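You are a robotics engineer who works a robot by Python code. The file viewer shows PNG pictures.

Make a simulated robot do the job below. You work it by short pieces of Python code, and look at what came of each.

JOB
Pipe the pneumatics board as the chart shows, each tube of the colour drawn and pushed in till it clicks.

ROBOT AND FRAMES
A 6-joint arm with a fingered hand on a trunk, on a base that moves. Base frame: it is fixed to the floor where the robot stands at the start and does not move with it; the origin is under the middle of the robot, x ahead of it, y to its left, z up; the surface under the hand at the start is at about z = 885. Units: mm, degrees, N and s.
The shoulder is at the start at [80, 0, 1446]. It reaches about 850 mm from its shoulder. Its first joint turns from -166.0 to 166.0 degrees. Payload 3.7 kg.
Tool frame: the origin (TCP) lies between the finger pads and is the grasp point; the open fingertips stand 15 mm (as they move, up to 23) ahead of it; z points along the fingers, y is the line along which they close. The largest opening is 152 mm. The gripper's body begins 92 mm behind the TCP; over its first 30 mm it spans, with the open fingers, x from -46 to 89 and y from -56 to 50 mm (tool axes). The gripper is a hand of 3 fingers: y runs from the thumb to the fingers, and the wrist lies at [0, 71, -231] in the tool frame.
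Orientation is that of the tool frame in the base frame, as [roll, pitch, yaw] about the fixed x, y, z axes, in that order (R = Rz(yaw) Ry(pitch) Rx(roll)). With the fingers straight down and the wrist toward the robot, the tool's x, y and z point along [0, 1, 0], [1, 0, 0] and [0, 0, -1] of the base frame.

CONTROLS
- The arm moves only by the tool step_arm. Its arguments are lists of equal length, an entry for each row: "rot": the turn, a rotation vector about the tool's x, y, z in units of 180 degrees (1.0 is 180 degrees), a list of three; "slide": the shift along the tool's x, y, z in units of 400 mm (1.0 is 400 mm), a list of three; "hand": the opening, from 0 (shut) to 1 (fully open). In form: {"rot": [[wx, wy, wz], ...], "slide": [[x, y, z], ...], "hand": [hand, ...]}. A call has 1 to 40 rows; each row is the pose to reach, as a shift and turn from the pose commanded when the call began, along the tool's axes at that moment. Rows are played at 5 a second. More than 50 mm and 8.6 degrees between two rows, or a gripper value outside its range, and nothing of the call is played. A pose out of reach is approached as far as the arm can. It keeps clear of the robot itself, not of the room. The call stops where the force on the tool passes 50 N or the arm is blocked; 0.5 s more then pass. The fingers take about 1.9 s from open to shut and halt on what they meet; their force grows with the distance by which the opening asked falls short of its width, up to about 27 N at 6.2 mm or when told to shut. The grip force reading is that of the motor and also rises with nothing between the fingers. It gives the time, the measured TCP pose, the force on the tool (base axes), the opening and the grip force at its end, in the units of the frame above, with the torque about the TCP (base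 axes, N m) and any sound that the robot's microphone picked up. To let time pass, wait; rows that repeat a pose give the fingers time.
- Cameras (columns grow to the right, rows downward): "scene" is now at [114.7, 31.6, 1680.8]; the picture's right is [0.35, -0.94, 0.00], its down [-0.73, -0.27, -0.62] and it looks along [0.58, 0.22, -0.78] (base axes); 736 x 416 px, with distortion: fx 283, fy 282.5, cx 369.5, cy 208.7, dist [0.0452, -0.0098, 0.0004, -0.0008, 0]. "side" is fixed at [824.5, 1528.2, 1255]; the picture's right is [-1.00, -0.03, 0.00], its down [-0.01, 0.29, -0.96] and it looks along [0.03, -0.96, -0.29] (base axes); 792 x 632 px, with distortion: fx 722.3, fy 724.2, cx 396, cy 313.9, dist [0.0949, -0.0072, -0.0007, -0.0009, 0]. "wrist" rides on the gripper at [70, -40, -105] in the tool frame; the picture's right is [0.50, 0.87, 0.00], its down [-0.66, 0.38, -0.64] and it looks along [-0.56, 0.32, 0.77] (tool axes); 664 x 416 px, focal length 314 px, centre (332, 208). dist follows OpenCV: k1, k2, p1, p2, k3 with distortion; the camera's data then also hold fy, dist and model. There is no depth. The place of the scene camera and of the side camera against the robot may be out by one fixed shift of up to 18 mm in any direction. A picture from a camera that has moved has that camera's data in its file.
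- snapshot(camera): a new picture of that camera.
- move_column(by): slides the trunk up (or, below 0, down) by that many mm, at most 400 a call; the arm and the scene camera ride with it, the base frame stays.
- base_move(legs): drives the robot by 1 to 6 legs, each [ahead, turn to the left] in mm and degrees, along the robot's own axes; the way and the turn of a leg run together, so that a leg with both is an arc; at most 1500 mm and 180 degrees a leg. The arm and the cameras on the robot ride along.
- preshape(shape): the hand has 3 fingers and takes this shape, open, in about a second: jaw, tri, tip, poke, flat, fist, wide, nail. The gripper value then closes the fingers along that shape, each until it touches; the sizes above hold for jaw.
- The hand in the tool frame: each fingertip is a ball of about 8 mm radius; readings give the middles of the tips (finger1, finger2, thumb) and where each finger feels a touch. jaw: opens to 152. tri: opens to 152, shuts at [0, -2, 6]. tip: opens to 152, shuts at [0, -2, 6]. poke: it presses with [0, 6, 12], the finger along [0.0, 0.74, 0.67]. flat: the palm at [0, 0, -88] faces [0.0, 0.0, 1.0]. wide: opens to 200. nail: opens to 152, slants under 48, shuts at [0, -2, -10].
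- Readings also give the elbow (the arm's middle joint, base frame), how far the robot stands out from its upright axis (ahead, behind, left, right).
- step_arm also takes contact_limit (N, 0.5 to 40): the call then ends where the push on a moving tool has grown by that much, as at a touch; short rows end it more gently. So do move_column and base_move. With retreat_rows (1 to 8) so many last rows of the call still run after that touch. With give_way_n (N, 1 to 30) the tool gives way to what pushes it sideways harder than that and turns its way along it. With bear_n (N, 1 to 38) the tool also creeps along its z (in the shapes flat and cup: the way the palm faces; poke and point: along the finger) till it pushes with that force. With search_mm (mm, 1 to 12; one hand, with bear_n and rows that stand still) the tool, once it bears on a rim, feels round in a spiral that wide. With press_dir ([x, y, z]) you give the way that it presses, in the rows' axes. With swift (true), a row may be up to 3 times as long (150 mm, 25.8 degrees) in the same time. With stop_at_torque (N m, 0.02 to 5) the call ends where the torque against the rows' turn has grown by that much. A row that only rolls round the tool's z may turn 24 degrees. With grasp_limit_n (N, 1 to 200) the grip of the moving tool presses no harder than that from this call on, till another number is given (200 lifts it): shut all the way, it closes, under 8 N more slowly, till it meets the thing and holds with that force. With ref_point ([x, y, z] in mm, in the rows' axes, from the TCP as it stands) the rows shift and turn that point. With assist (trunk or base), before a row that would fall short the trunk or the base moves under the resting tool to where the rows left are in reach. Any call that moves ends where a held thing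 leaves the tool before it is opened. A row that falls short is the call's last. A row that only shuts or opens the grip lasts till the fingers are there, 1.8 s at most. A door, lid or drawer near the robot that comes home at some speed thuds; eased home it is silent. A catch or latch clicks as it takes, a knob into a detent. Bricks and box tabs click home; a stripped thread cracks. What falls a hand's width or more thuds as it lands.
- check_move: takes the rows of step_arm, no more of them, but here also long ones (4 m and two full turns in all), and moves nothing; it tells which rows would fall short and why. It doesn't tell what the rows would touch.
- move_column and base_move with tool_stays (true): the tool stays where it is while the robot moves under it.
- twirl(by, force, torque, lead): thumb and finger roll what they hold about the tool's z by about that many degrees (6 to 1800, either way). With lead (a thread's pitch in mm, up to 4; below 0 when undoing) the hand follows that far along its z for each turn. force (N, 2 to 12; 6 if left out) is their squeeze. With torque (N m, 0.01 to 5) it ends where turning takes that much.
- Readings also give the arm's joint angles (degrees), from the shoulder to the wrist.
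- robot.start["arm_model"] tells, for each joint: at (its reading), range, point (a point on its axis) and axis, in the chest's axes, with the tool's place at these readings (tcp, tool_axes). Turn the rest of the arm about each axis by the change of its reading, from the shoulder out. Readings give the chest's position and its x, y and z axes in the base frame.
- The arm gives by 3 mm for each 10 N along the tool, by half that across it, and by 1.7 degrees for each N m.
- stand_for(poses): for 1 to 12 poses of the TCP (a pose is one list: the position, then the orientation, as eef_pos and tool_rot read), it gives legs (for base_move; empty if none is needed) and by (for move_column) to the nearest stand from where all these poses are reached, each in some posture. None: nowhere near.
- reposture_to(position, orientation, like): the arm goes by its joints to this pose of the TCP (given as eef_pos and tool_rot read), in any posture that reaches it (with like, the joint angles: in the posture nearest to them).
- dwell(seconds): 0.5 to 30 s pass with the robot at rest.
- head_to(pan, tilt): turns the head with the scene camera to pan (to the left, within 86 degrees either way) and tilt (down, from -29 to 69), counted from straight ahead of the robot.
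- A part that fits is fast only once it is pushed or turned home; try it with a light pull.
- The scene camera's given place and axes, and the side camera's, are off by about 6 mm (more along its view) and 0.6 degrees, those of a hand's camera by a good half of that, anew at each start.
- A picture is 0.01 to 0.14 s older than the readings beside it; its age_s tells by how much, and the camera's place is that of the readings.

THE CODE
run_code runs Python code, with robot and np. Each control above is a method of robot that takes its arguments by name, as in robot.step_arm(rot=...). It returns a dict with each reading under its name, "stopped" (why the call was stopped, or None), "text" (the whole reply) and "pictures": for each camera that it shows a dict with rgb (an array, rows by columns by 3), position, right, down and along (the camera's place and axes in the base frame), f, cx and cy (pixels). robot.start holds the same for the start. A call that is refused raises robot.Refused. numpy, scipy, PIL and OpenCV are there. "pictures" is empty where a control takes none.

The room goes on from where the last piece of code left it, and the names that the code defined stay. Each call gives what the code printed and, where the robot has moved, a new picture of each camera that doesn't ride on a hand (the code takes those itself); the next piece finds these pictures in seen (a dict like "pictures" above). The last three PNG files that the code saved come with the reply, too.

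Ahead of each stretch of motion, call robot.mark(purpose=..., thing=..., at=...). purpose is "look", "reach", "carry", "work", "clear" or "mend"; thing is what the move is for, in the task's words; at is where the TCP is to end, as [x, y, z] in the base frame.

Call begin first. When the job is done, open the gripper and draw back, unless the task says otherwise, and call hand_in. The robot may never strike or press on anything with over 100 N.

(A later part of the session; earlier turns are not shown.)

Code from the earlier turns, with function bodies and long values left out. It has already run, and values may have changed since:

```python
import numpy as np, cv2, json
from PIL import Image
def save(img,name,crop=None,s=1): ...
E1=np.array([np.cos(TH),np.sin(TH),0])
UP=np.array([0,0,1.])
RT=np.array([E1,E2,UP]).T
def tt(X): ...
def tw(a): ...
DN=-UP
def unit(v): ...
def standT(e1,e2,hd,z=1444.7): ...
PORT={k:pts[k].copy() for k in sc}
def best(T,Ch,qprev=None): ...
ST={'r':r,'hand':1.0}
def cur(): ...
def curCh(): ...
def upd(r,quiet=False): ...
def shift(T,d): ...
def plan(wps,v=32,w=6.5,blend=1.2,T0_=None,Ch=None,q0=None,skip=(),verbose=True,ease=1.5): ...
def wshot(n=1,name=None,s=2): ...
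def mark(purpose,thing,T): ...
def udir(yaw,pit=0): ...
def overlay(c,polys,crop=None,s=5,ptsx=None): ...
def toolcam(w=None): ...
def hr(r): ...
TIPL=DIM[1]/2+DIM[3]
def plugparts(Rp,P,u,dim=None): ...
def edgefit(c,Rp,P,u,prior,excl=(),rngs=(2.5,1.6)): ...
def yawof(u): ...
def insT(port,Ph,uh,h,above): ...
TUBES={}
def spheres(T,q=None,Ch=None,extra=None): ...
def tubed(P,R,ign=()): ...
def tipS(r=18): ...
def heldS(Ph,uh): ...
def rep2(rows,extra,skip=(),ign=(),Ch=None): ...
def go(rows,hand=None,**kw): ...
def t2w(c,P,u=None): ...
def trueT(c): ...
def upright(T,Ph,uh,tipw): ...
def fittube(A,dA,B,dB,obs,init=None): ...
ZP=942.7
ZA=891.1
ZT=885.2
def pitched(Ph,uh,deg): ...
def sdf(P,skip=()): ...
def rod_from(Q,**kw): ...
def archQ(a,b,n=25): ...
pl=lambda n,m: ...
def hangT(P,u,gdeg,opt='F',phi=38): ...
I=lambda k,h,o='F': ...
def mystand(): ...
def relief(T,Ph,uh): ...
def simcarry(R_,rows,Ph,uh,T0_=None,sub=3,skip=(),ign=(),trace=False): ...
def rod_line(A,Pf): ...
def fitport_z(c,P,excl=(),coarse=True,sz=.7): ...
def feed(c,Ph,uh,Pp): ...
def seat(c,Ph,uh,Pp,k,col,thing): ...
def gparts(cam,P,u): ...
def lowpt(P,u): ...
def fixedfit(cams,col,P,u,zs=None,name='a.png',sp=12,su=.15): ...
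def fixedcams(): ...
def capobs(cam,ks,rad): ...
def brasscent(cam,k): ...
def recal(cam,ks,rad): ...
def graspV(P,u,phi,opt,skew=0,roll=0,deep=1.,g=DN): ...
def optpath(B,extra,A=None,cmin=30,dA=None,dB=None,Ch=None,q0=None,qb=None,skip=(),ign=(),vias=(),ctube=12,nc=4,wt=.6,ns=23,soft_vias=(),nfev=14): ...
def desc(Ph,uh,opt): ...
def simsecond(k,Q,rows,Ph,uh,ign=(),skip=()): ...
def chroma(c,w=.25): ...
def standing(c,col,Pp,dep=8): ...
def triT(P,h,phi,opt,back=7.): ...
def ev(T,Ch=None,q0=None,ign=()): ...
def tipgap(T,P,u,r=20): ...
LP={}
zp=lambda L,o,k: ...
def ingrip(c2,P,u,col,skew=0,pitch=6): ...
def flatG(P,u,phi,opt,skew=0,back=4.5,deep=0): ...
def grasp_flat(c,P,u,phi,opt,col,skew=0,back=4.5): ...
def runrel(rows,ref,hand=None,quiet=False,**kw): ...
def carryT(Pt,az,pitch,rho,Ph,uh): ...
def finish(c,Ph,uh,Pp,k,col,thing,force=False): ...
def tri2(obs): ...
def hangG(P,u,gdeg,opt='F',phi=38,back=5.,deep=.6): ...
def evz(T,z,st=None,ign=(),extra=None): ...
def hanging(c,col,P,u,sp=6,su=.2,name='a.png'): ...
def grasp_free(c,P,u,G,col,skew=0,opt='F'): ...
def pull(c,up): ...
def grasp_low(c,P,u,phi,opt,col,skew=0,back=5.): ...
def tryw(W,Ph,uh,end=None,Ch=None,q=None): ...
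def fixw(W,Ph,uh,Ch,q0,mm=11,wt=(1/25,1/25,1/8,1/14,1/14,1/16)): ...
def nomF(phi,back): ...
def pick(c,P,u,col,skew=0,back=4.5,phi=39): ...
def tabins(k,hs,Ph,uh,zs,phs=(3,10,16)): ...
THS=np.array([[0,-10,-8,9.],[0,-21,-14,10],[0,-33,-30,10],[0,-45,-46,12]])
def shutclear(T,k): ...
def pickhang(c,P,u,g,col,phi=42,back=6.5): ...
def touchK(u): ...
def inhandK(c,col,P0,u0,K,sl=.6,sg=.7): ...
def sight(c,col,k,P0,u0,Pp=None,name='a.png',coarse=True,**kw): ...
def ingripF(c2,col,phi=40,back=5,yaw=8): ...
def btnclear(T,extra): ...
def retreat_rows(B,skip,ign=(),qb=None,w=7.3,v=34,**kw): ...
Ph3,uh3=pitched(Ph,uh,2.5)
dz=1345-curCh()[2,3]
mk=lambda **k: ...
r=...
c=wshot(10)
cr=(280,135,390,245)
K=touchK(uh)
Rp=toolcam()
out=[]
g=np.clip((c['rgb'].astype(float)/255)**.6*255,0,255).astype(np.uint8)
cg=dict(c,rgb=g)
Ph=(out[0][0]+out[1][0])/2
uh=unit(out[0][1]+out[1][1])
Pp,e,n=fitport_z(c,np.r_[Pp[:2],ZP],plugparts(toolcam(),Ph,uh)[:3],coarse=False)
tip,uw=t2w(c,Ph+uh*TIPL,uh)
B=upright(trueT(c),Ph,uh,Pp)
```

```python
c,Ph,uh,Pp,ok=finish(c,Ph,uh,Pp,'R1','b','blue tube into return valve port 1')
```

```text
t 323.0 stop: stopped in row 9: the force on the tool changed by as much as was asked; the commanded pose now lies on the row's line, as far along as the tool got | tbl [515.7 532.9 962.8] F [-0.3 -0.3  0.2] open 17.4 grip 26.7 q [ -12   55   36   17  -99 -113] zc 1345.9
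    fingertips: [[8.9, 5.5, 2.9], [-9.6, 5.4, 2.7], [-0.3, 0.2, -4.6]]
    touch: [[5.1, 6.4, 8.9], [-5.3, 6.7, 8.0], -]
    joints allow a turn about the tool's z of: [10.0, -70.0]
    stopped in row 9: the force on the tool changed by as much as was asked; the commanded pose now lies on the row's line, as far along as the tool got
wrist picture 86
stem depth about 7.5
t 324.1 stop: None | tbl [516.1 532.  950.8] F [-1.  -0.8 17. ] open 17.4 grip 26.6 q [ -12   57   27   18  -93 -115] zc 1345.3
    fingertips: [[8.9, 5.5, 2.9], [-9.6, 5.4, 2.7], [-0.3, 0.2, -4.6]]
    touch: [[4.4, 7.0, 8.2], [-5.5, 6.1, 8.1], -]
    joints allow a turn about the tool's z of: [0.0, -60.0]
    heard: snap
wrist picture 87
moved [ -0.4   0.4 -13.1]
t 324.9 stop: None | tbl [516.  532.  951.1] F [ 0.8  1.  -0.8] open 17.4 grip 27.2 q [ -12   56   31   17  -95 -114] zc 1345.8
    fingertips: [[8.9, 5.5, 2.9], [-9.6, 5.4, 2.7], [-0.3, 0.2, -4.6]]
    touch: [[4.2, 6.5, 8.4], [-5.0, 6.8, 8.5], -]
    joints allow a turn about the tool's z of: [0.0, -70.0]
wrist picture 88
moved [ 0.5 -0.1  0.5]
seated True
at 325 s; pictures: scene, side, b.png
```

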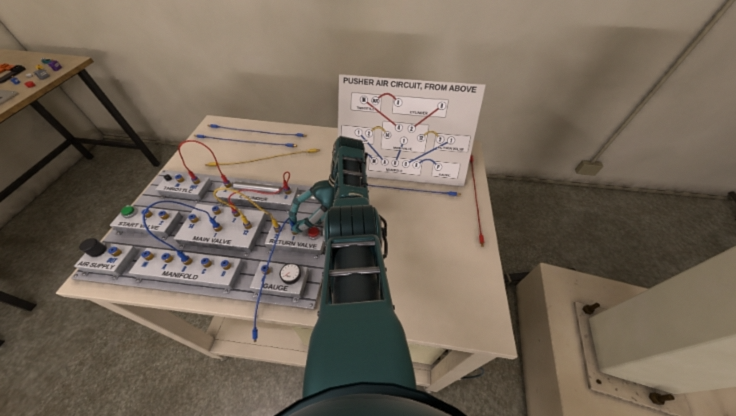

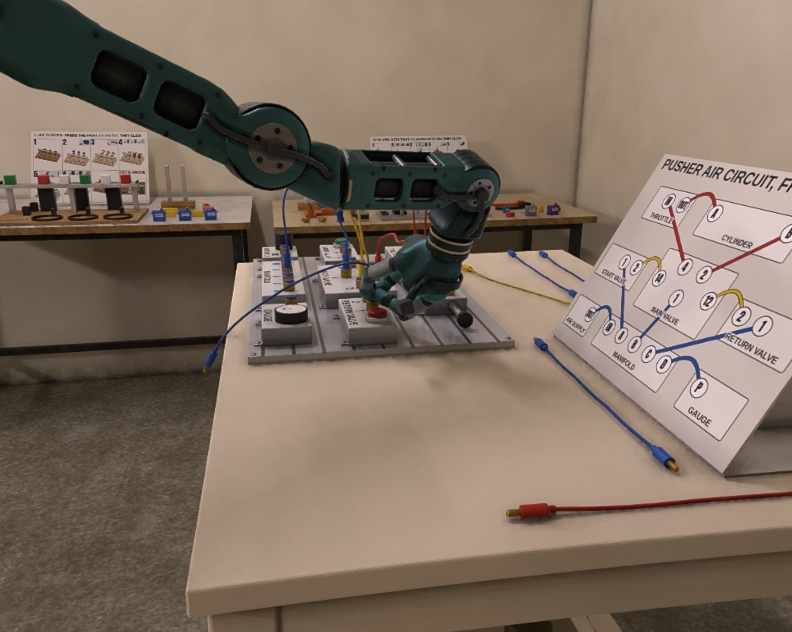

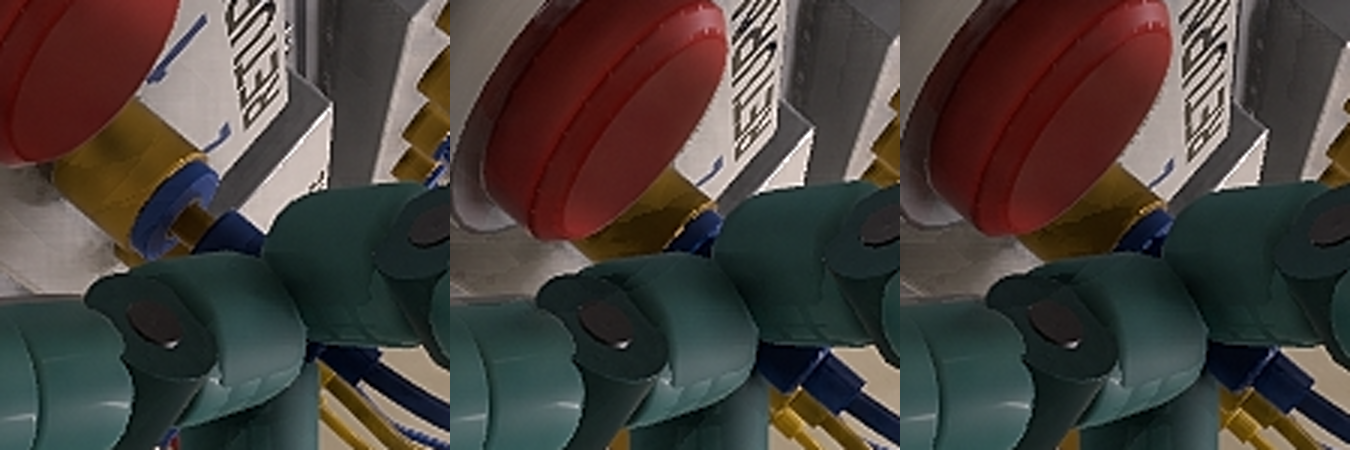

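```python
cams=fixedcams(); cams[0]=recal(cams[0],['SUP','IN','A','C','D','S1','S2','M14','TI','M4'],5)
P=tri2([(cams[0],(255,332)),(cams[1],(211,358))])
Pf,uf=fixedfit(cams,'b',P,udir(-8,54),su=.2)
save(cams[0]['rgb'],'b.png',(140,180,330,350),5); save(cams[1]['rgb'],'c.png',(195,180,395,380),4)
for z in (1420,1450,1475):
    print(z,[(phi,g,evz(hangG(Pf,uf,g,phi=phi),z,extra=tipS(20))) for phi in (39,44) for g in (160,170,180)])
tabins('C',(165,180,195,210),*nomF(38,4),(1420,1450,1475),(-4,2,8))
```

```text
recal 10 [-8.5, 4.44, 3.75, 0.17, 0.08, 0.0] res 0.09
recal 10 [-0.47, -0.05, 1.57, 0.08, -0.03, 0.03] res 0.10
tri [765.  483.5 848. ] [ 0.1  1.1  0.7 -0.3]
plug at [766.9 482.4 847.6] yaw -10.1 pitch 61.8
1420 [(39, 160, 'm6 c-2'), (39, 170, 'm4 c4'), (39, 180, 'm2 c9'), (44, 160, 'm7 c0'), (44, 170, 'm6 c8'), (44, 180, 'm5 c12')]
1450 [(39, 160, 'm12 c-2'), (39, 170, 'm9 c4'), (39, 180, 'm8 c9'), (44, 160, 'm13 c0'), (44, 170, 'm12 c8'), (44, 180, 'm11 c12')]
1475 [(39, 160, 'm17 c-2'), (39, 170, 'm14 c4'), (39, 180, 'm13 c9'), (44, 160, 'm19 c0'), (44, 170, 'm17 c8'), (44, 180, 'm16 c12')]
C 165 ['c5(0) t-3', 'c5(0) t0', 'c4(0) t2'] [(1420, 11), (1450, 17), (1475, 16)]
C 180 ['c7(0) t6', 'c7(0) t10', 'c8(0) t12'] [(1420, 5), (1450, 11), (1475, 16)]
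C 195 ['c12(0) t16', 'c13(10) t17', 'c8(10) t19'] [(1420, 1), (1450, 7), (1475, 12)]
C 210 ['c18(10) t22', 'c13(10) t24', 'c8(10) t26'] [(1420, -2), (1450, 4), (1475, 9)]
at 327 s; pictures: a.png, b.png, c.png
```

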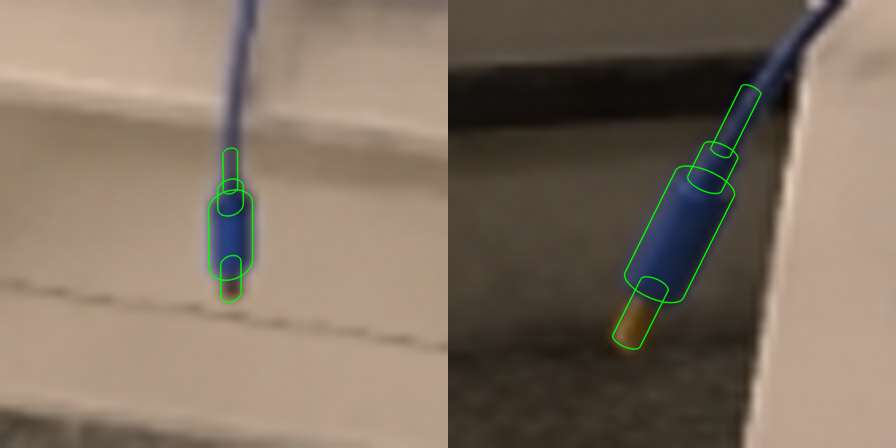

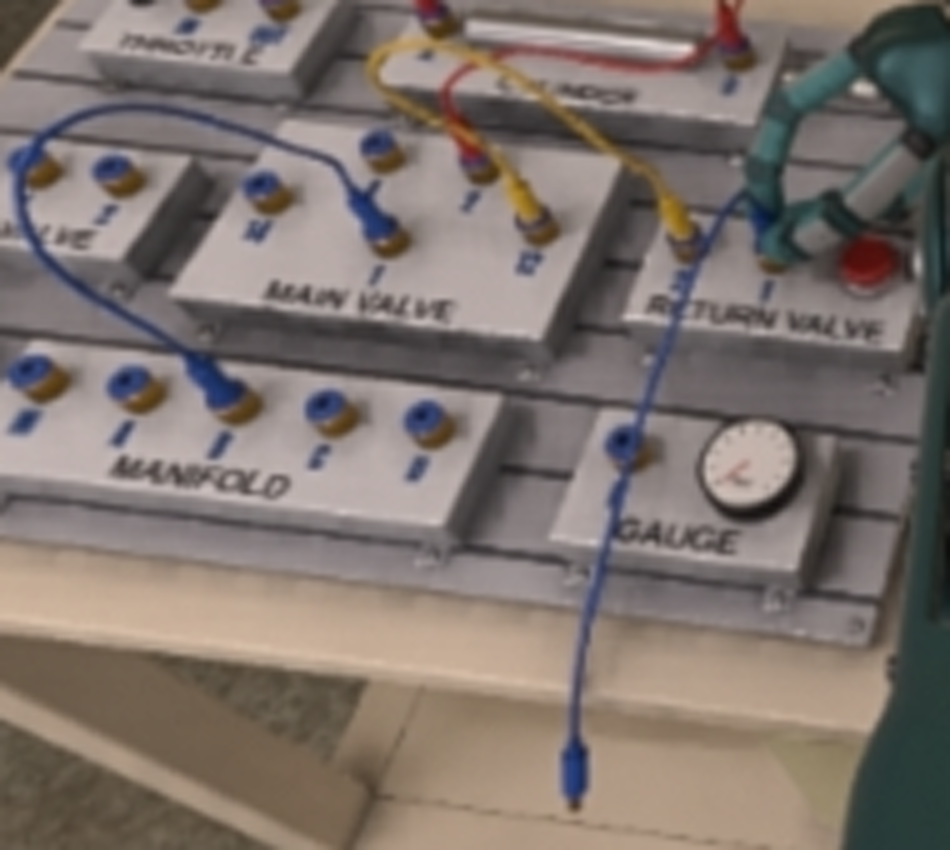

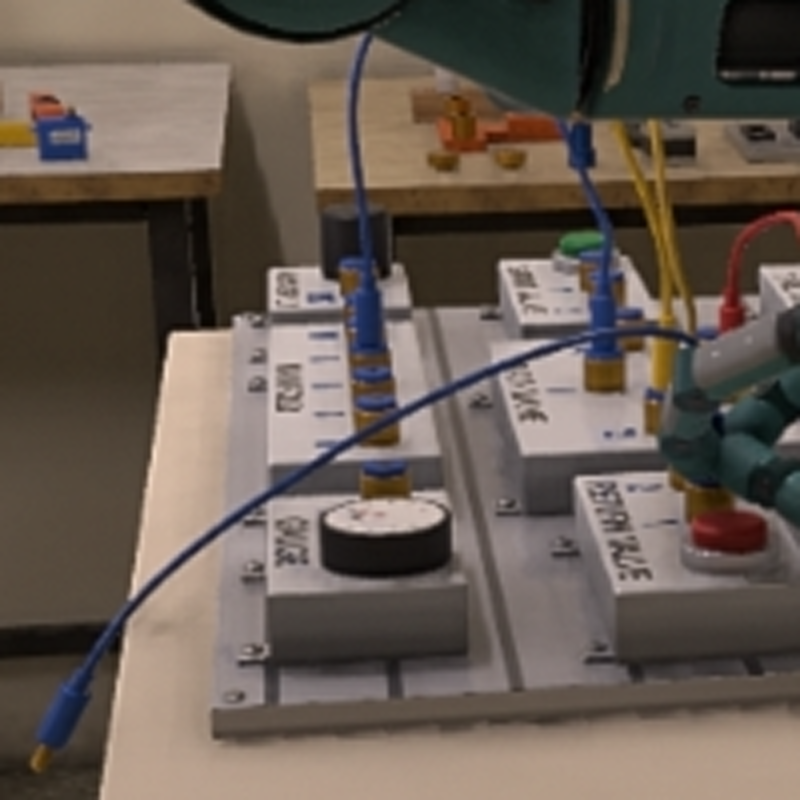

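```python
ps=zp([(665,190),(640,165),(560,112),(480,60),(420,43),(380,50),(372,72),(400,100),(460,132),(505,170)],(140,180),5)
pd=zp([(662,330),(665,280),(660,200),(655,125),(620,125),(645,190),(675,260),(690,320)],(195,180),4)+[(350,184),(346,186)]
TUBES['y1']=fittube(PORT['R2']+UP*31,UP,PORT['M12']+UP*31,UP,[(cams[0],ps),(cams[1],pd)])
ps=zp([(745,197),(715,225),(680,300),(645,400),(615,520),(590,620),(577,720)],(140,180),5)
pd=zp([(690,340),(640,330),(560,345),(450,390),(330,455),(220,530),(130,610),(90,665)],(195,180),4)
init=tw(np.array([[528,518,1003],[570,505,1000],[630,495,965],[690,488,920],[735,485,888]],float))
TUBES['b']=fittube(PORT['R1']+UP*31,UP,Pf-uf*19,-uf,[(cams[0],ps),(cams[1],pd)],init=init)
T=cur(); gh=T[:3,2].copy(); gh[2]=0; gh=unit(gh)
rel=[shift(T,UP*5-gh*1.5),shift(T,UP*12-gh*5),shift(T,UP*23-gh*12),shift(T,UP*31-gh*18)]; rep2(rel,tipS(16),('R1',)); print([round(btnclear(X,tipS(16))) for X in rel])
dz=1472-curCh()[2,3]; Ch2=shift(curCh(),UP*dz); T1=shift(rel[-1],UP*dz)
G=hangG(Pf,uf,178,phi=42,back=6.5); gv=unit(G[:3,2]-uf*(uf@G[:3,2])); B=shift(G,-gv*24-uf*2)
qb=best(B,Ch2)[0]; print(qb)
wps=optpath(B,tipS(22),A=T1,Ch=Ch2,qb=qb,dB=gv,cmin=40,ctube=30,wt=2.5,nc=5,nfev=22)
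rows=plan(wps,T0_=T1,Ch=Ch2,w=7.3,blend=.8); rep2(rows,tipS(20))
```

```text
tube [[522, 476, 974], [528, 473, 1012], [542, 467, 1049], [546, 449, 1084], [540, 413, 1102], [540, 377, 1090], [526, 362, 1053], [519, 379, 1007]] len 332 cost 80
tube [[523, 523, 974], [538, 516, 995], [574, 508, 990], [611, 502, 975], [645, 498, 958], [679, 495, 938], [710, 490, 915], [739, 486, 889]] len 295 cost 14
 path [[515, 533, 956], [513, 536, 963], [509, 542, 974], [505, 546, 982]]
 clear [1, 5, 10, 17]
 tubes [8, 5, 9, 14]
[5, 5, 10, 17]
[ -56.8    5.4   87.5   24.7 -102.5   60.9]
rows 28 min margin 7@4 min clear 31@27 max dq 10 max step [31.9  7.3] end q [ -57    5   88   25 -102   61]
 path [[507, 548, 1107], [548, 557, 1083], [562, 445, 1058], [629, 422, 1020], [747, 443, 976], [820, 473, 904], [808, 484, 880]]
 clear [107, 101, 97, 95, 89, 80, 70, 62, 60, 60, 60, 55, 49, 57, 50, 44, 46, 49, 48, 48, 50, 50, 48, 45, 41, 37, 33, 31]
 tubes [84, 82, 83, 81, 71, 46, 16, -8, 14, 24, 7, -3, 28, 33, 30, 32, 37, 42, 45, 44, 43, 40, 36, 33, 28, 24, 20, 19]
at 327 s; pictures: none, as the robot has not moved
```

```python
for sv in ([(.3,tw([600,570,1060])),(.62,tw([740,520,1000]))],[(.25,tw([590,600,1080])),(.55,tw([700,580,1020])),(.8,tw([810,520,930]))]):
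    wps=optpath(B,tipS(22),A=T1,Ch=Ch2,qb=qb,dB=gv,cmin=40,ctube=32,wt=3.5,nc=5,nfev=30,soft_vias=sv,ns=33)
    rows=plan(wps,T0_=T1,Ch=Ch2,w=7.3,blend=.8); rep2(rows,tipS(20))
    if min(tubed(*spheres(T_,extra=tipS(20))).min() for T_ in rows[:-4])>20: break
```

```text
rows 23 min margin 7@7 min clear 31@22 max dq 10 max step [32.3  8. ] end q [ -57    5   88   25 -102   61]
 path [[508, 545, 1106], [565, 521, 1074], [642, 494, 1037], [711, 476, 998], [767, 472, 958], [802, 477, 918], [810, 483, 886], [795, 484, 874]]
 clear [105, 93, 79, 69, 69, 57, 46, 39, 49, 51, 44, 42, 40, 45, 41, 39, 39, 40, 40, 39, 36, 33, 31]
 tubes [81, 66, 49, 36, 34, 38, 39, 41, 39, 37, 35, 36, 37, 36, 37, 36, 34, 32, 30, 28, 24, 20, 19]
at 327 s; pictures: none, as the robot has not moved
```

```python
mark('clear','blue tube, seated in return valve port 1',rel[-1])
r=go(rel,[hr(15),hr(16),hr(18),hr(20)])
mark('reach','free end of the blue tube',G)
r=upd(robot.move_column(by=1472-curCh()[2,3]))
rows=plan(wps,w=7.3,blend=.8); r=go(rows,hr(20))
if r and not r['stopped']:
    cams=fixedcams(); P1,u1=fixedfit(cams[1:],'b',Pf,uf,name='b.png',sp=5)
    c=wshot(2); P,u=hanging(c,'b',Pf,uf)
```

```text
t 328.3 stop: None | tbl [505.  546.9 983.1] F [ 0.4 -0.1 -0.6] open 23.4 grip 0.1 q [ -11   57   35   17 -101 -114] zc 1346.0
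    fingertips: [[17.2, 9.9, 7.4], [-18.3, 9.4, 5.3], [0.1, -20.1, 6.5]]
    joints allow a turn about the tool's z of: [10.0, -70.0]
t 330.3 stop: None | tbl [ 504.3  545.9 1108.9] F [-0.2 -0.1  0.4] open 23.0 grip 0.0 q [ -11   57   34   17 -100 -114] zc 1471.7
    fingertips: [[17.2, 9.9, 7.4], [-18.3, 9.4, 5.3], [0.1, -20.1, 6.5]]
rows 23 min margin 7@7 min clear 31@22 max dq 10 max step [29.6  8. ] end q [ -57    6   87   25 -103   61]
t 335.4 stop: None | tbl [793.8 484.1 874.4] F [-0.5 -0.4  0. ] open 23.0 grip 0.0 q [ -57    5   88   25 -103   61] zc 1471.7
    fingertips: [[17.2, 9.9, 7.4], [-18.3, 9.4, 5.3], [0.1, -20.1, 6.5]]
    joints allow a turn about the tool's z of: [100.0, -30.0]
plug at [766.8 483.8 847. ] yaw -10.2 pitch 61.7
wrist picture 89
plug at [768.2 484.  848.4] yaw -7.5 pitch 62.9 err 0.13 n 73 [1.  0.5 1.1 1.7 0.4]
at 335 s; pictures: scene, side, b.png, a.png
```

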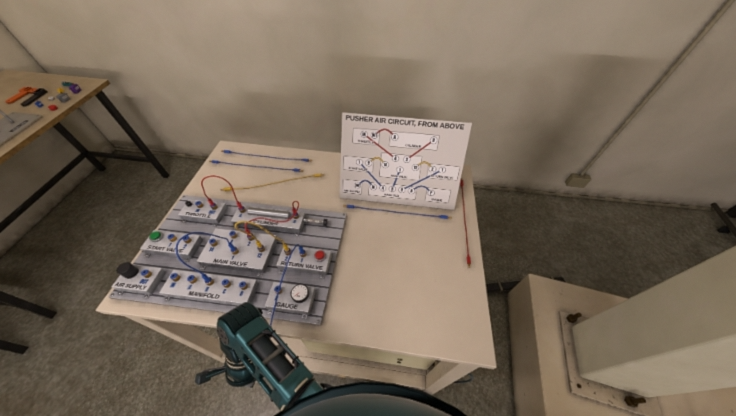

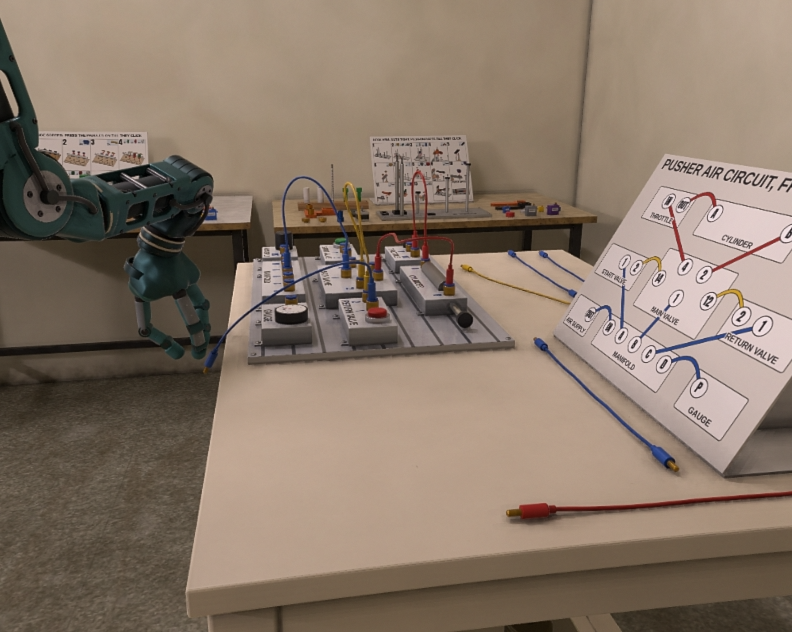

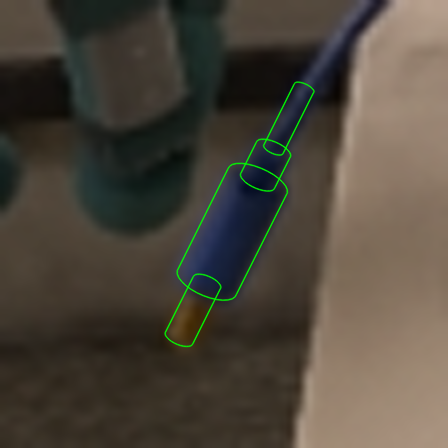

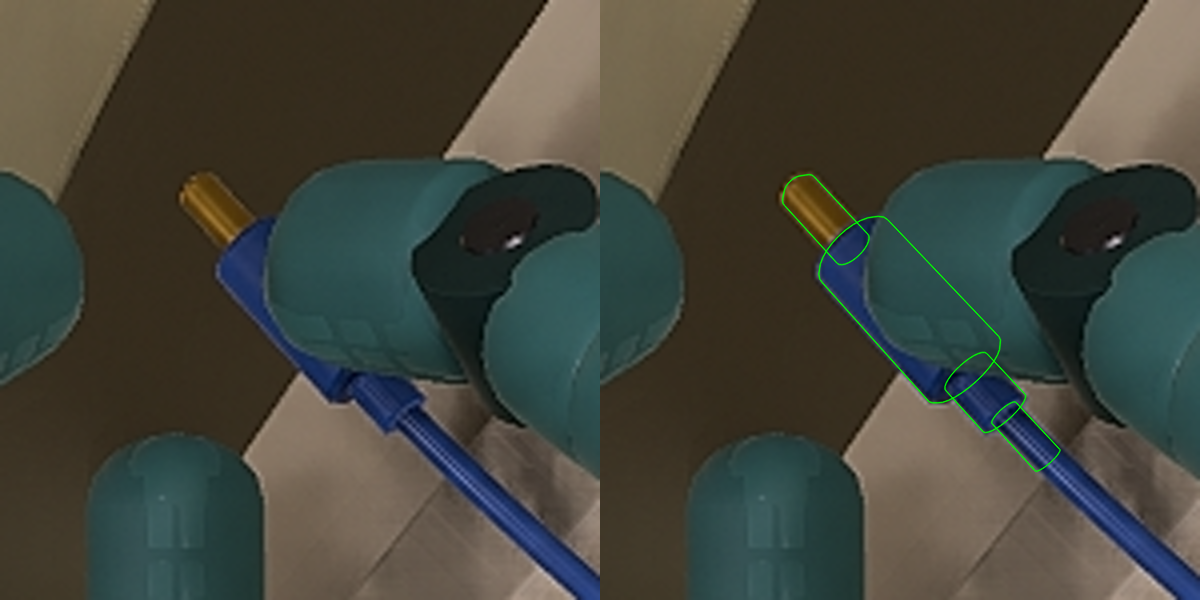

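```python
c,Ph,uh=pickhang(c,(P+P1)/2,unit(u+u1),179,'b',phi=41)
Ph2,uh2=pitched(Ph,uh,0 if ST['r']['touch'][2] is not None and len(np.ravel(ST['r']['touch'][2]))==3 else 4); print(ST['r']['touch'])
for h in (178,188,198): T=insT(PORT['C'],Ph2,uh2,h,-15); print(h,ev(T,ign=('b',)),shutclear(T,'C'))
Hv=insT(PORT['C'],Ph2,uh2,190,11)
wps=optpath(Hv,heldS(Ph2,uh2),dA=UP+E1*.25,dB=DN,skip=('C',),ign=('b',),cmin=28,ctube=20,wt=1.5,nc=5)
rows=plan(wps,v=30,blend=1.0,skip=('C',)); rep2(rows,heldS(Ph2,uh2),('C',),('b',))
R2_=simsecond('R1',TUBES['b'],rows,Ph2,uh2,ign=('b',),skip=('C',))
```

```text
('m13 c19 t15', [-54, 8, 81, 24, -101, 56])
t 338.1 stop: stopped in row 7: the held thing left the tool; the commanded pose is now the measured one | tbl [772.5 484.5 860.7] F [-0.4 -0.   0.1] open 14.0 grip 27.1 q [ -54    8   82   24 -102   56] zc 1471.7
    mean force: [-0.15, 0.08, -0.08]
    fingertips: [[10.1, 5.6, 3.9], [-9.8, 5.5, 4.0], [0.3, 1.2, -2.4]]
    touch: [[4.6, 7.3, 8.0], [-5.8, 7.6, 9.9], -]
    joints allow a turn about the tool's z of: [110.0, -40.0]
    stopped in row 7: the held thing left the tool; the commanded pose is now the measured one
wrist picture 90
in hand P [ 0.4  4.4 14.8] u [0.002, -0.67, 0.743] phi 42.0 tip [  0.5 -12.1  33.2] err 0.22 n 50 [0.3 0.2 0.5 0.8 0.6]
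in hand P [ 0.2  4.5 15.1] u [0.008, -0.673, 0.739] tip [  0.4 -12.1  33.4] err 0.28 n 51 [0.3 0.2 0.5 0.8 0.6]
skew -0.5 phi 42.3 lat -0.2 back 6.4 deep -0.8
[[4.6, 7.3, 8.0], [-5.8, 7.6, 9.9], None]
178 ('m28 c29 t12', [-67, 35, 54, -6, -87, 68]) shut c9(0) thumb [24.0, 19.0, 23.0, 34.0] t12
188 ('m25 c32 t16', [-66, 30, 63, -6, -90, 57]) shut c13(0) thumb [24.0, 19.0, 23.0, 33.0] t17
198 ('m23 c30 t21', [-64, 26, 69, -5, -91, 45]) shut c18(0) thumb [24.0, 19.0, 23.0, 31.0] t22
rows 13 min margin 7@4 min clear 12@0 max dq 6 max step [29.9  6. ] end q [-65  29  70  -5 -96  54]
 path [[775, 484, 863], [783, 477, 876], [786, 462, 895], [778, 443, 915], [764, 424, 934], [748, 406, 952], [731, 391, 966], [711, 374, 980], [688, 359, 990], [666, 348, 994], [656, 343, 990], [655, 342, 986], [655, 342, 986]]
 clear [12, 22, 28, 29, 28, 32, 36, 27, 32, 36, 30, 27, 27]
 tubes [173, 185, 174, 156, 137, 117, 100, 77, 53, 33, 24, 21, 21]
 span,gap,top [(261, 36, 1002), (265, 36, 1002), (264, 36, 1005), (257, 35, 1013), (248, 34, 1023), (239, 33, 1035), (233, 33, 1045), (228, 32, 1055), (223, 30, 1064), (221, 29, 1068), (220, 28, 1067), (220, 27, 1064), (220, 27, 1063)]
at 338 s; pictures: scene, side, a.png
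```

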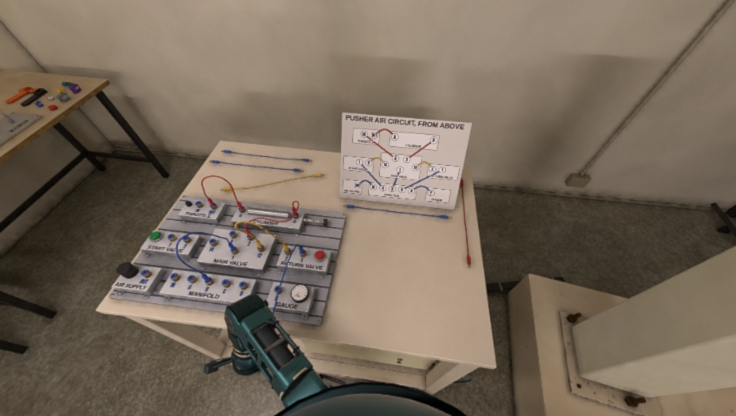

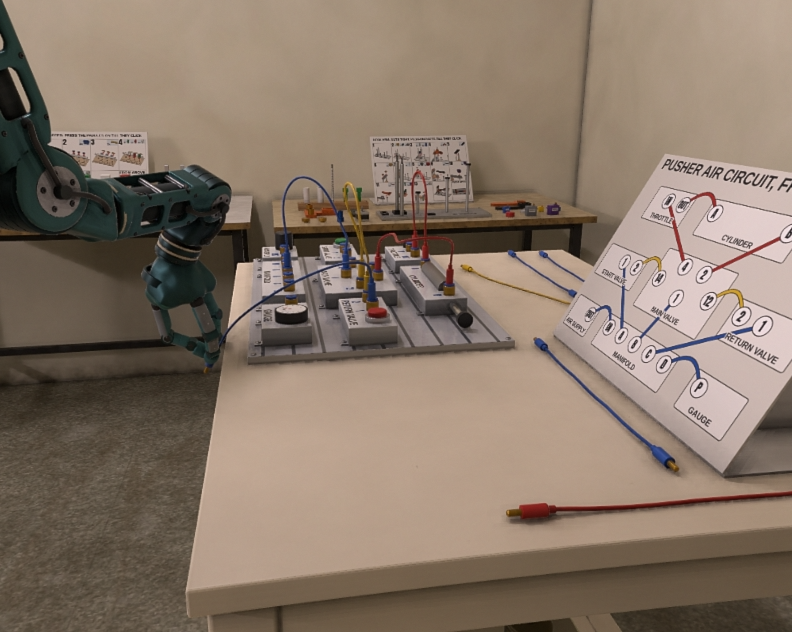

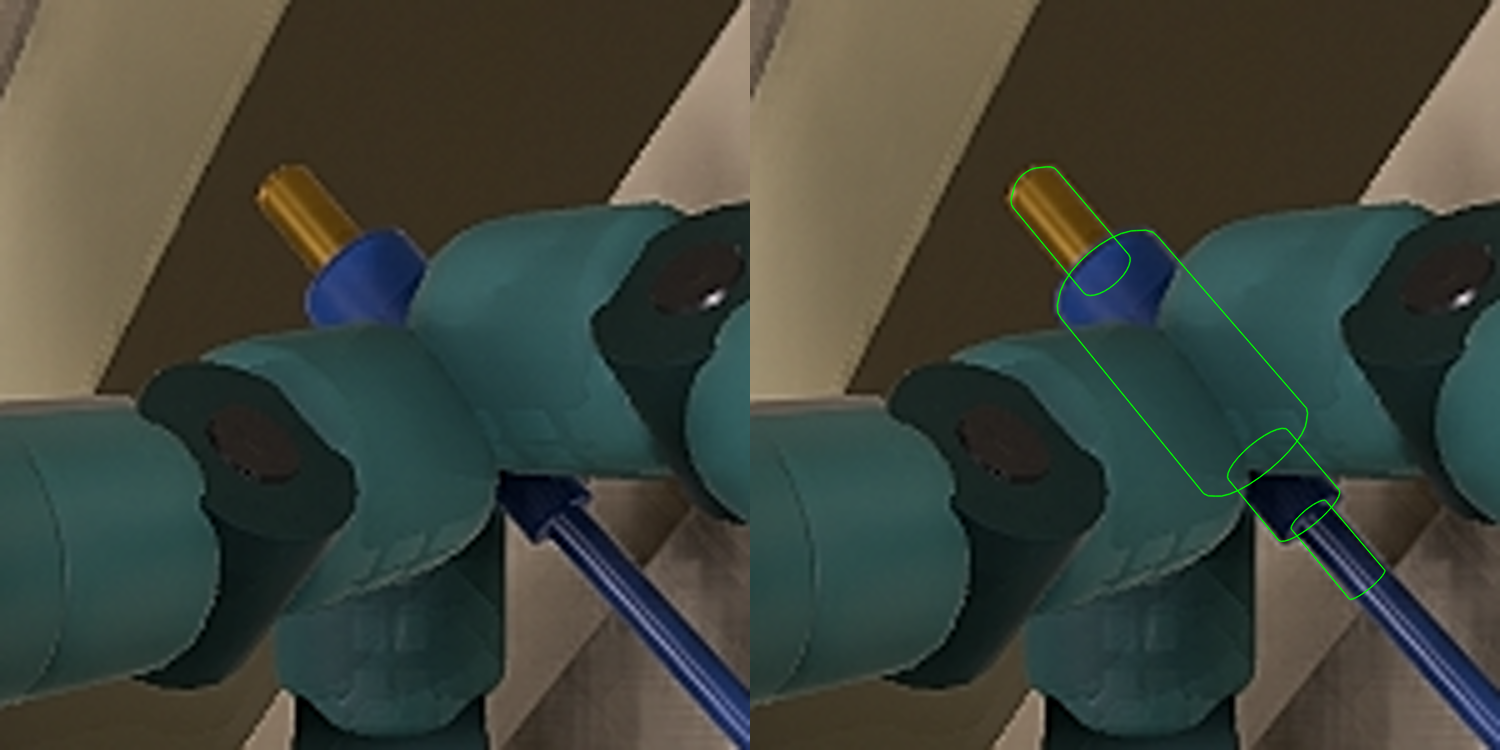

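```python
def touchK(u):
    t=ST['r']['touch']
    if t[0] is None or t[1] is None: return None
    a,b=np.array(t[0],float),np.array(t[1],float); g=unit(np.array([0,0,1.])-u*u[2]); K=(a+b)/2+g*(1.3 if t[2] is None else .6); K0=np.array([.3,7.9,9.5])
    d=(K-K0)-u*((K-K0)@u)
    return K0+d*.35 if (t[2] is None and np.linalg.norm(d)<2.5) else K
mark('carry','blue tube to manifold port C',Hv)
r=go(rows,0)
if r and not r['stopped']:
    c=wshot(3); Ph,uh,Pp=sight(c,'b','C',Ph2,uh2)
```

```text
t 341.0 stop: None | tbl [655.5 342.9 984.6] F [ 0.   0.2 -0.4] open 14.0 grip 27.2 q [-66  29  70  -6 -96  54] zc 1471.7
    fingertips: [[9.2, 4.8, 4.0], [-9.8, 5.5, 4.0], [0.3, 1.2, -2.4]]
    touch: [[4.7, 6.8, 8.7], [-4.7, 6.2, 10.1], -]
    joints allow a turn about the tool's z of: [110.0, -240.0]
wrist picture 91
in hand P [ 0.4  4.1 14.8] u [-0.007, -0.699, 0.715] phi 44.3 tip [  0.2 -13.1  32.4] err 0.16 n 53 [0.3 0.2 0.6 0.8 0.7]
in hand P [ 0.8  3.9 14.1] u [-0.01, -0.696, 0.718] tip [  0.5 -13.2  31.8] err 0.14 n 53 [0.3 0.2 0.5 0.8 0.6]
skew 0.6 phi 44.1 lat -0.8 back 6.0 deep 0.2
port [641.2 339.2 942.4] map [641.4 339.6 942.7] err 0.15 n 137 | tip-port [ 1.1  0.8 11. ] tilt [-2.4  0.7]
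at 341 s; pictures: scene, side, a.png
```

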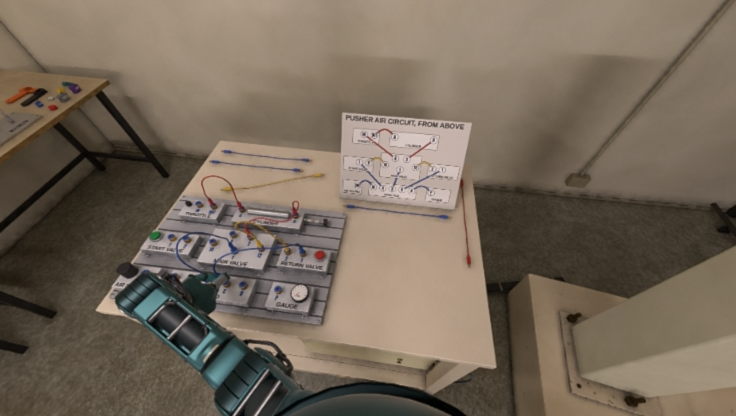

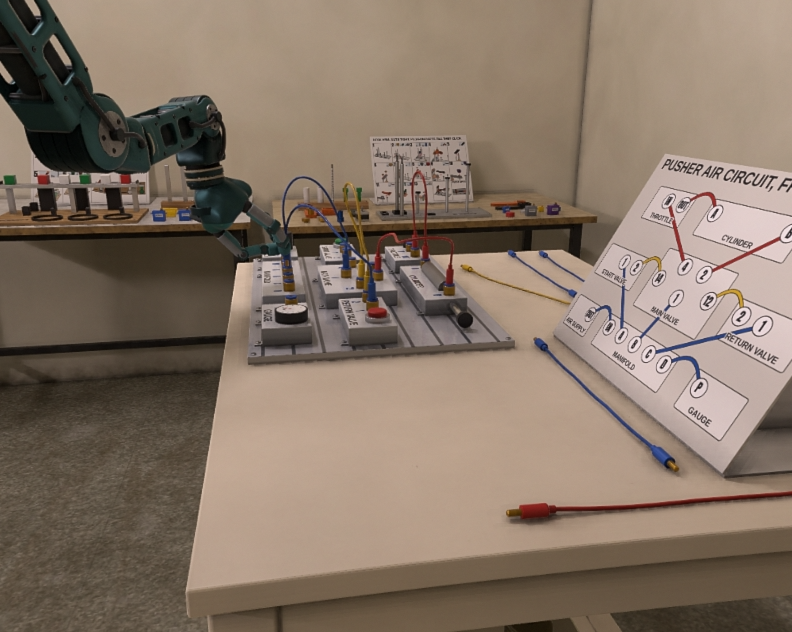

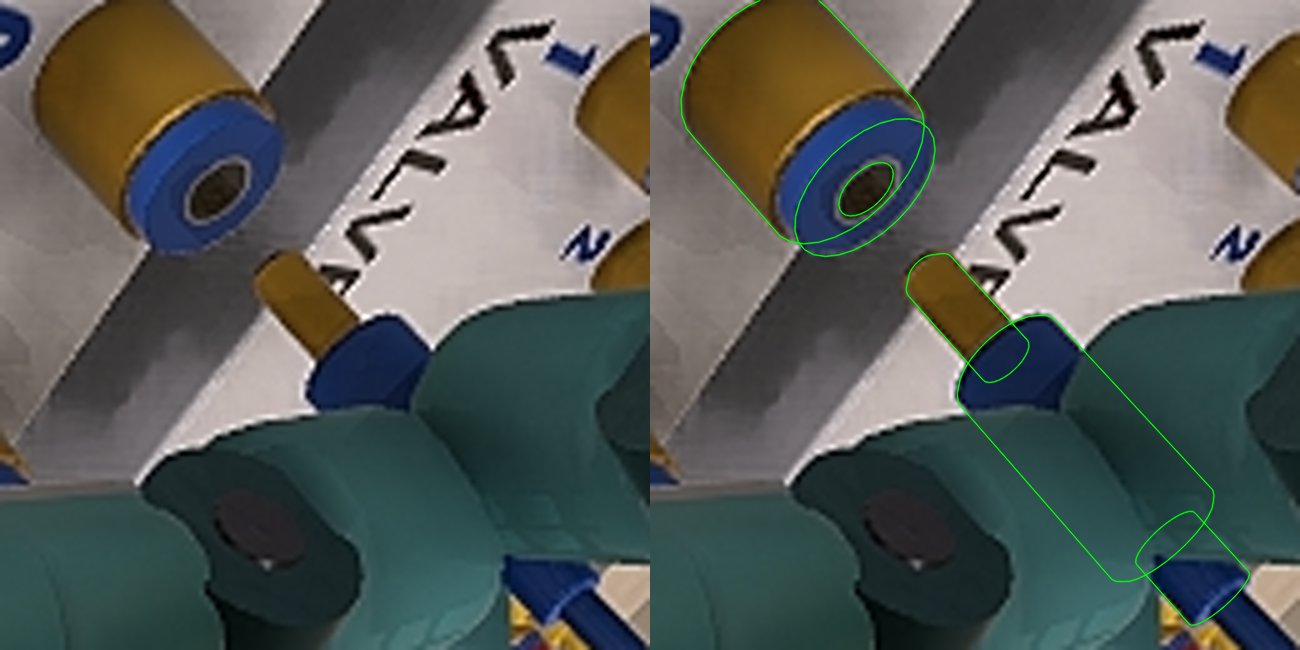

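```python
c,Ph,uh,Pp,ok=finish(c,Ph,uh,Pp,'C','b','blue tube into manifold port C')
```

```text
t 343.4 stop: stopped in row 9: the force on the tool changed by as much as was asked; the commanded pose now lies on the row's line, as far along as the tool got | tbl [654.3 342.4 967.2] F [-0.1 -0.2 -0.6] open 14.0 grip 26.7 q [-64  29  66  -3 -93  54] zc 1471.6
    fingertips: [[9.2, 4.8, 4.0], [-9.8, 5.5, 4.0], [0.3, 1.2, -2.4]]
    touch: [[5.2, 7.3, 8.6], [-4.9, 7.7, 9.0], -]
    joints allow a turn about the tool's z of: [110.0, -230.0]
    stopped in row 9: the force on the tool changed by as much as was asked; the commanded pose now lies on the row's line, as far along as the tool got
wrist picture 92
stem depth about 8.1
t 344.4 stop: None | tbl [652.5 341.7 958.9] F [ 0.2  0.3 17.3] open 14.1 grip 27.1 q [-64  30  63  -4 -89  54] zc 1470.7
    fingertips: [[10.5, 4.9, 3.3], [-9.8, 5.5, 4.0], [0.3, 1.2, -2.4]]
    touch: [[4.7, 7.4, 8.2], [-4.9, 7.4, 9.5], -]
    joints allow a turn about the tool's z of: [100.0, -70.0]
    heard: snap
wrist picture 93
moved [ 1.8 -1.5 -7.9]
t 345.8 stop: stopped in row 3: the held thing left the tool; the commanded pose is now the measured one | tbl [653.3 341.7 960.6] F [ 0.1 -0.1 -2.1] open 13.9 grip 26.7 q [-64  30  65  -3 -92  53] zc 1471.3
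    fingertips: [[9.0, 5.0, 4.5], [-9.8, 5.5, 4.0], [0.3, 1.2, -2.4]]
    touch: [[5.0, 6.8, 8.0], [-5.5, 6.9, 8.7], -]
    joints allow a turn about the tool's z of: [110.0, -230.0]
    stopped in row 3: the held thing left the tool; the commanded pose is now the measured one
wrist picture 94
moved [-0.6  0.9  0.3]
seated True
at 346 s; pictures: scene, side, b.png
```

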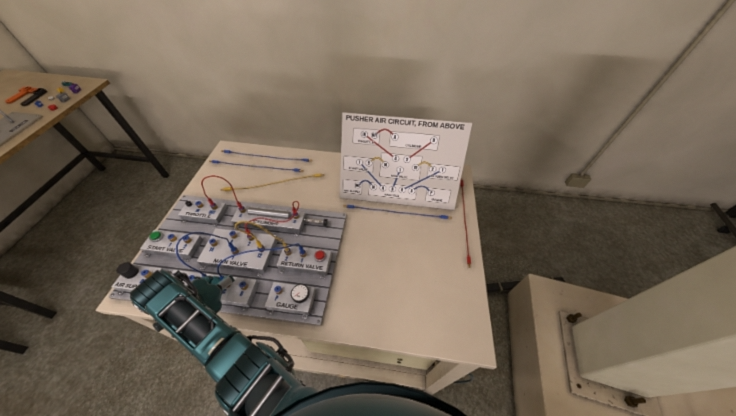

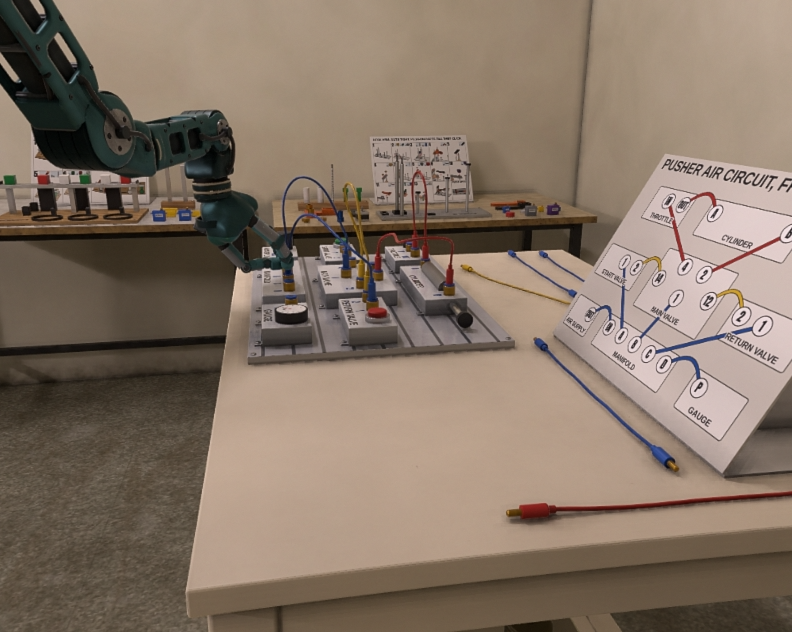

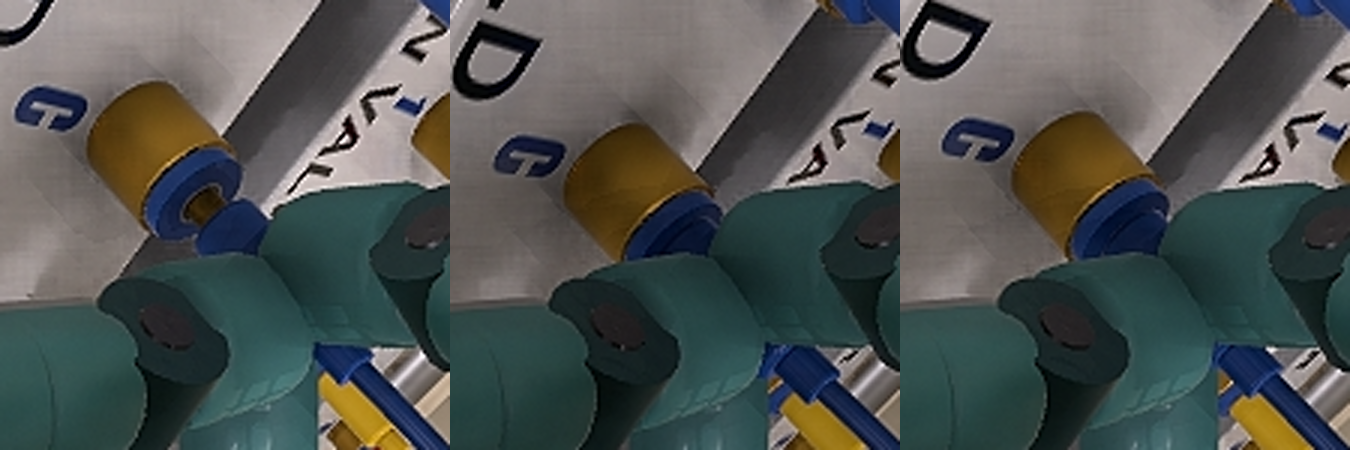

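```python
TUBES.pop('b')
cams=fixedcams(); cams[0]=recal(cams[0],['P','D','S1','S2','M14','TI','M4'],5)
save(cams[0]['rgb'],'b.png',(150,190,340,330),5); save(cams[1]['rgb'],'c.png',(260,160,420,320),5)
for nm,e,yw in (('bC_r',(293,628),-91),('bC_l',(298,962),88)):
    print(nm,end=' '); P_,u_=fixedfit(cams,'b',tw([e[0],e[1],ZA]),udir(yw),zs=ZT,name='a.png'); LP[nm]=(np.r_[P_[:2],ZA],udir(-91 if nm=='bC_r' else 89))
for nm,sks in (('bC_r',(-16,-20,-24,-28)),('bC_l',(20,24,28))):
  for sk in sks:
    o=[]
    for z in range(1060,1260,30):
        T=flatG(*LP[nm],41,'F',sk,back=2.5); Ch=standT(*mystand(),z); q,m=best(T,Ch)
        if q is None: continue
        P_,R_=spheres(T,q,Ch); d=sdf(P_)-R_; o.append((z,round(m),round(d[-4:].min()),round(d[[1,2,3,4,6,7,8,9]+list(range(10,len(d)-4))].min())))
    print(nm,sk,o)
```

```text
recal 5 [-7.46, 3.41, 1.06, 0.07, 0.12, -0.06] res 0.07
recal 5 [-0.31, 0.6, 0.9, 0.02, -0.01, 0.04] res 0.08
bC_r plug at [292.6 627.5 889.7] yaw -92.6 pitch 0.1
bC_l plug at [298.3 962.2 891.9] yaw 84.0 pitch -5.8
bC_r -16 []
bC_r -20 [(1060, 14, 24, 12), (1090, 10, 48, 12), (1120, 0, 83, 12)]
bC_r -24 [(1060, 26, -7, 12), (1090, 24, 13, 12), (1120, 20, 37, 12), (1150, 13, 67, 12), (1180, -2, 91, 12)]
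bC_r -28 [(1060, 35, -29, 12), (1090, 33, -10, 12), (1120, 30, 12, 12), (1150, 25, 37, 12), (1180, 19, 67, 12), (1210, 8, 88, 12)]
bC_l 20 [(1060, 14, 25, 12), (1090, 9, 50, 12), (1120, -2, 85, 12)]
bC_l 24 [(1060, 26, -7, 12), (1090, 23, 14, 12), (1120, 19, 38, 12), (1150, 12, 68, 12), (1180, -5, 93, 12)]
bC_l 28 [(1060, 35, -28, 12), (1090, 33, -9, 12), (1120, 29, 12, 12), (1150, 25, 38, 12), (1180, 18, 68, 12), (1210, 7, 89, 12)]
at 348 s; pictures: b.png, c.png, a.png
```

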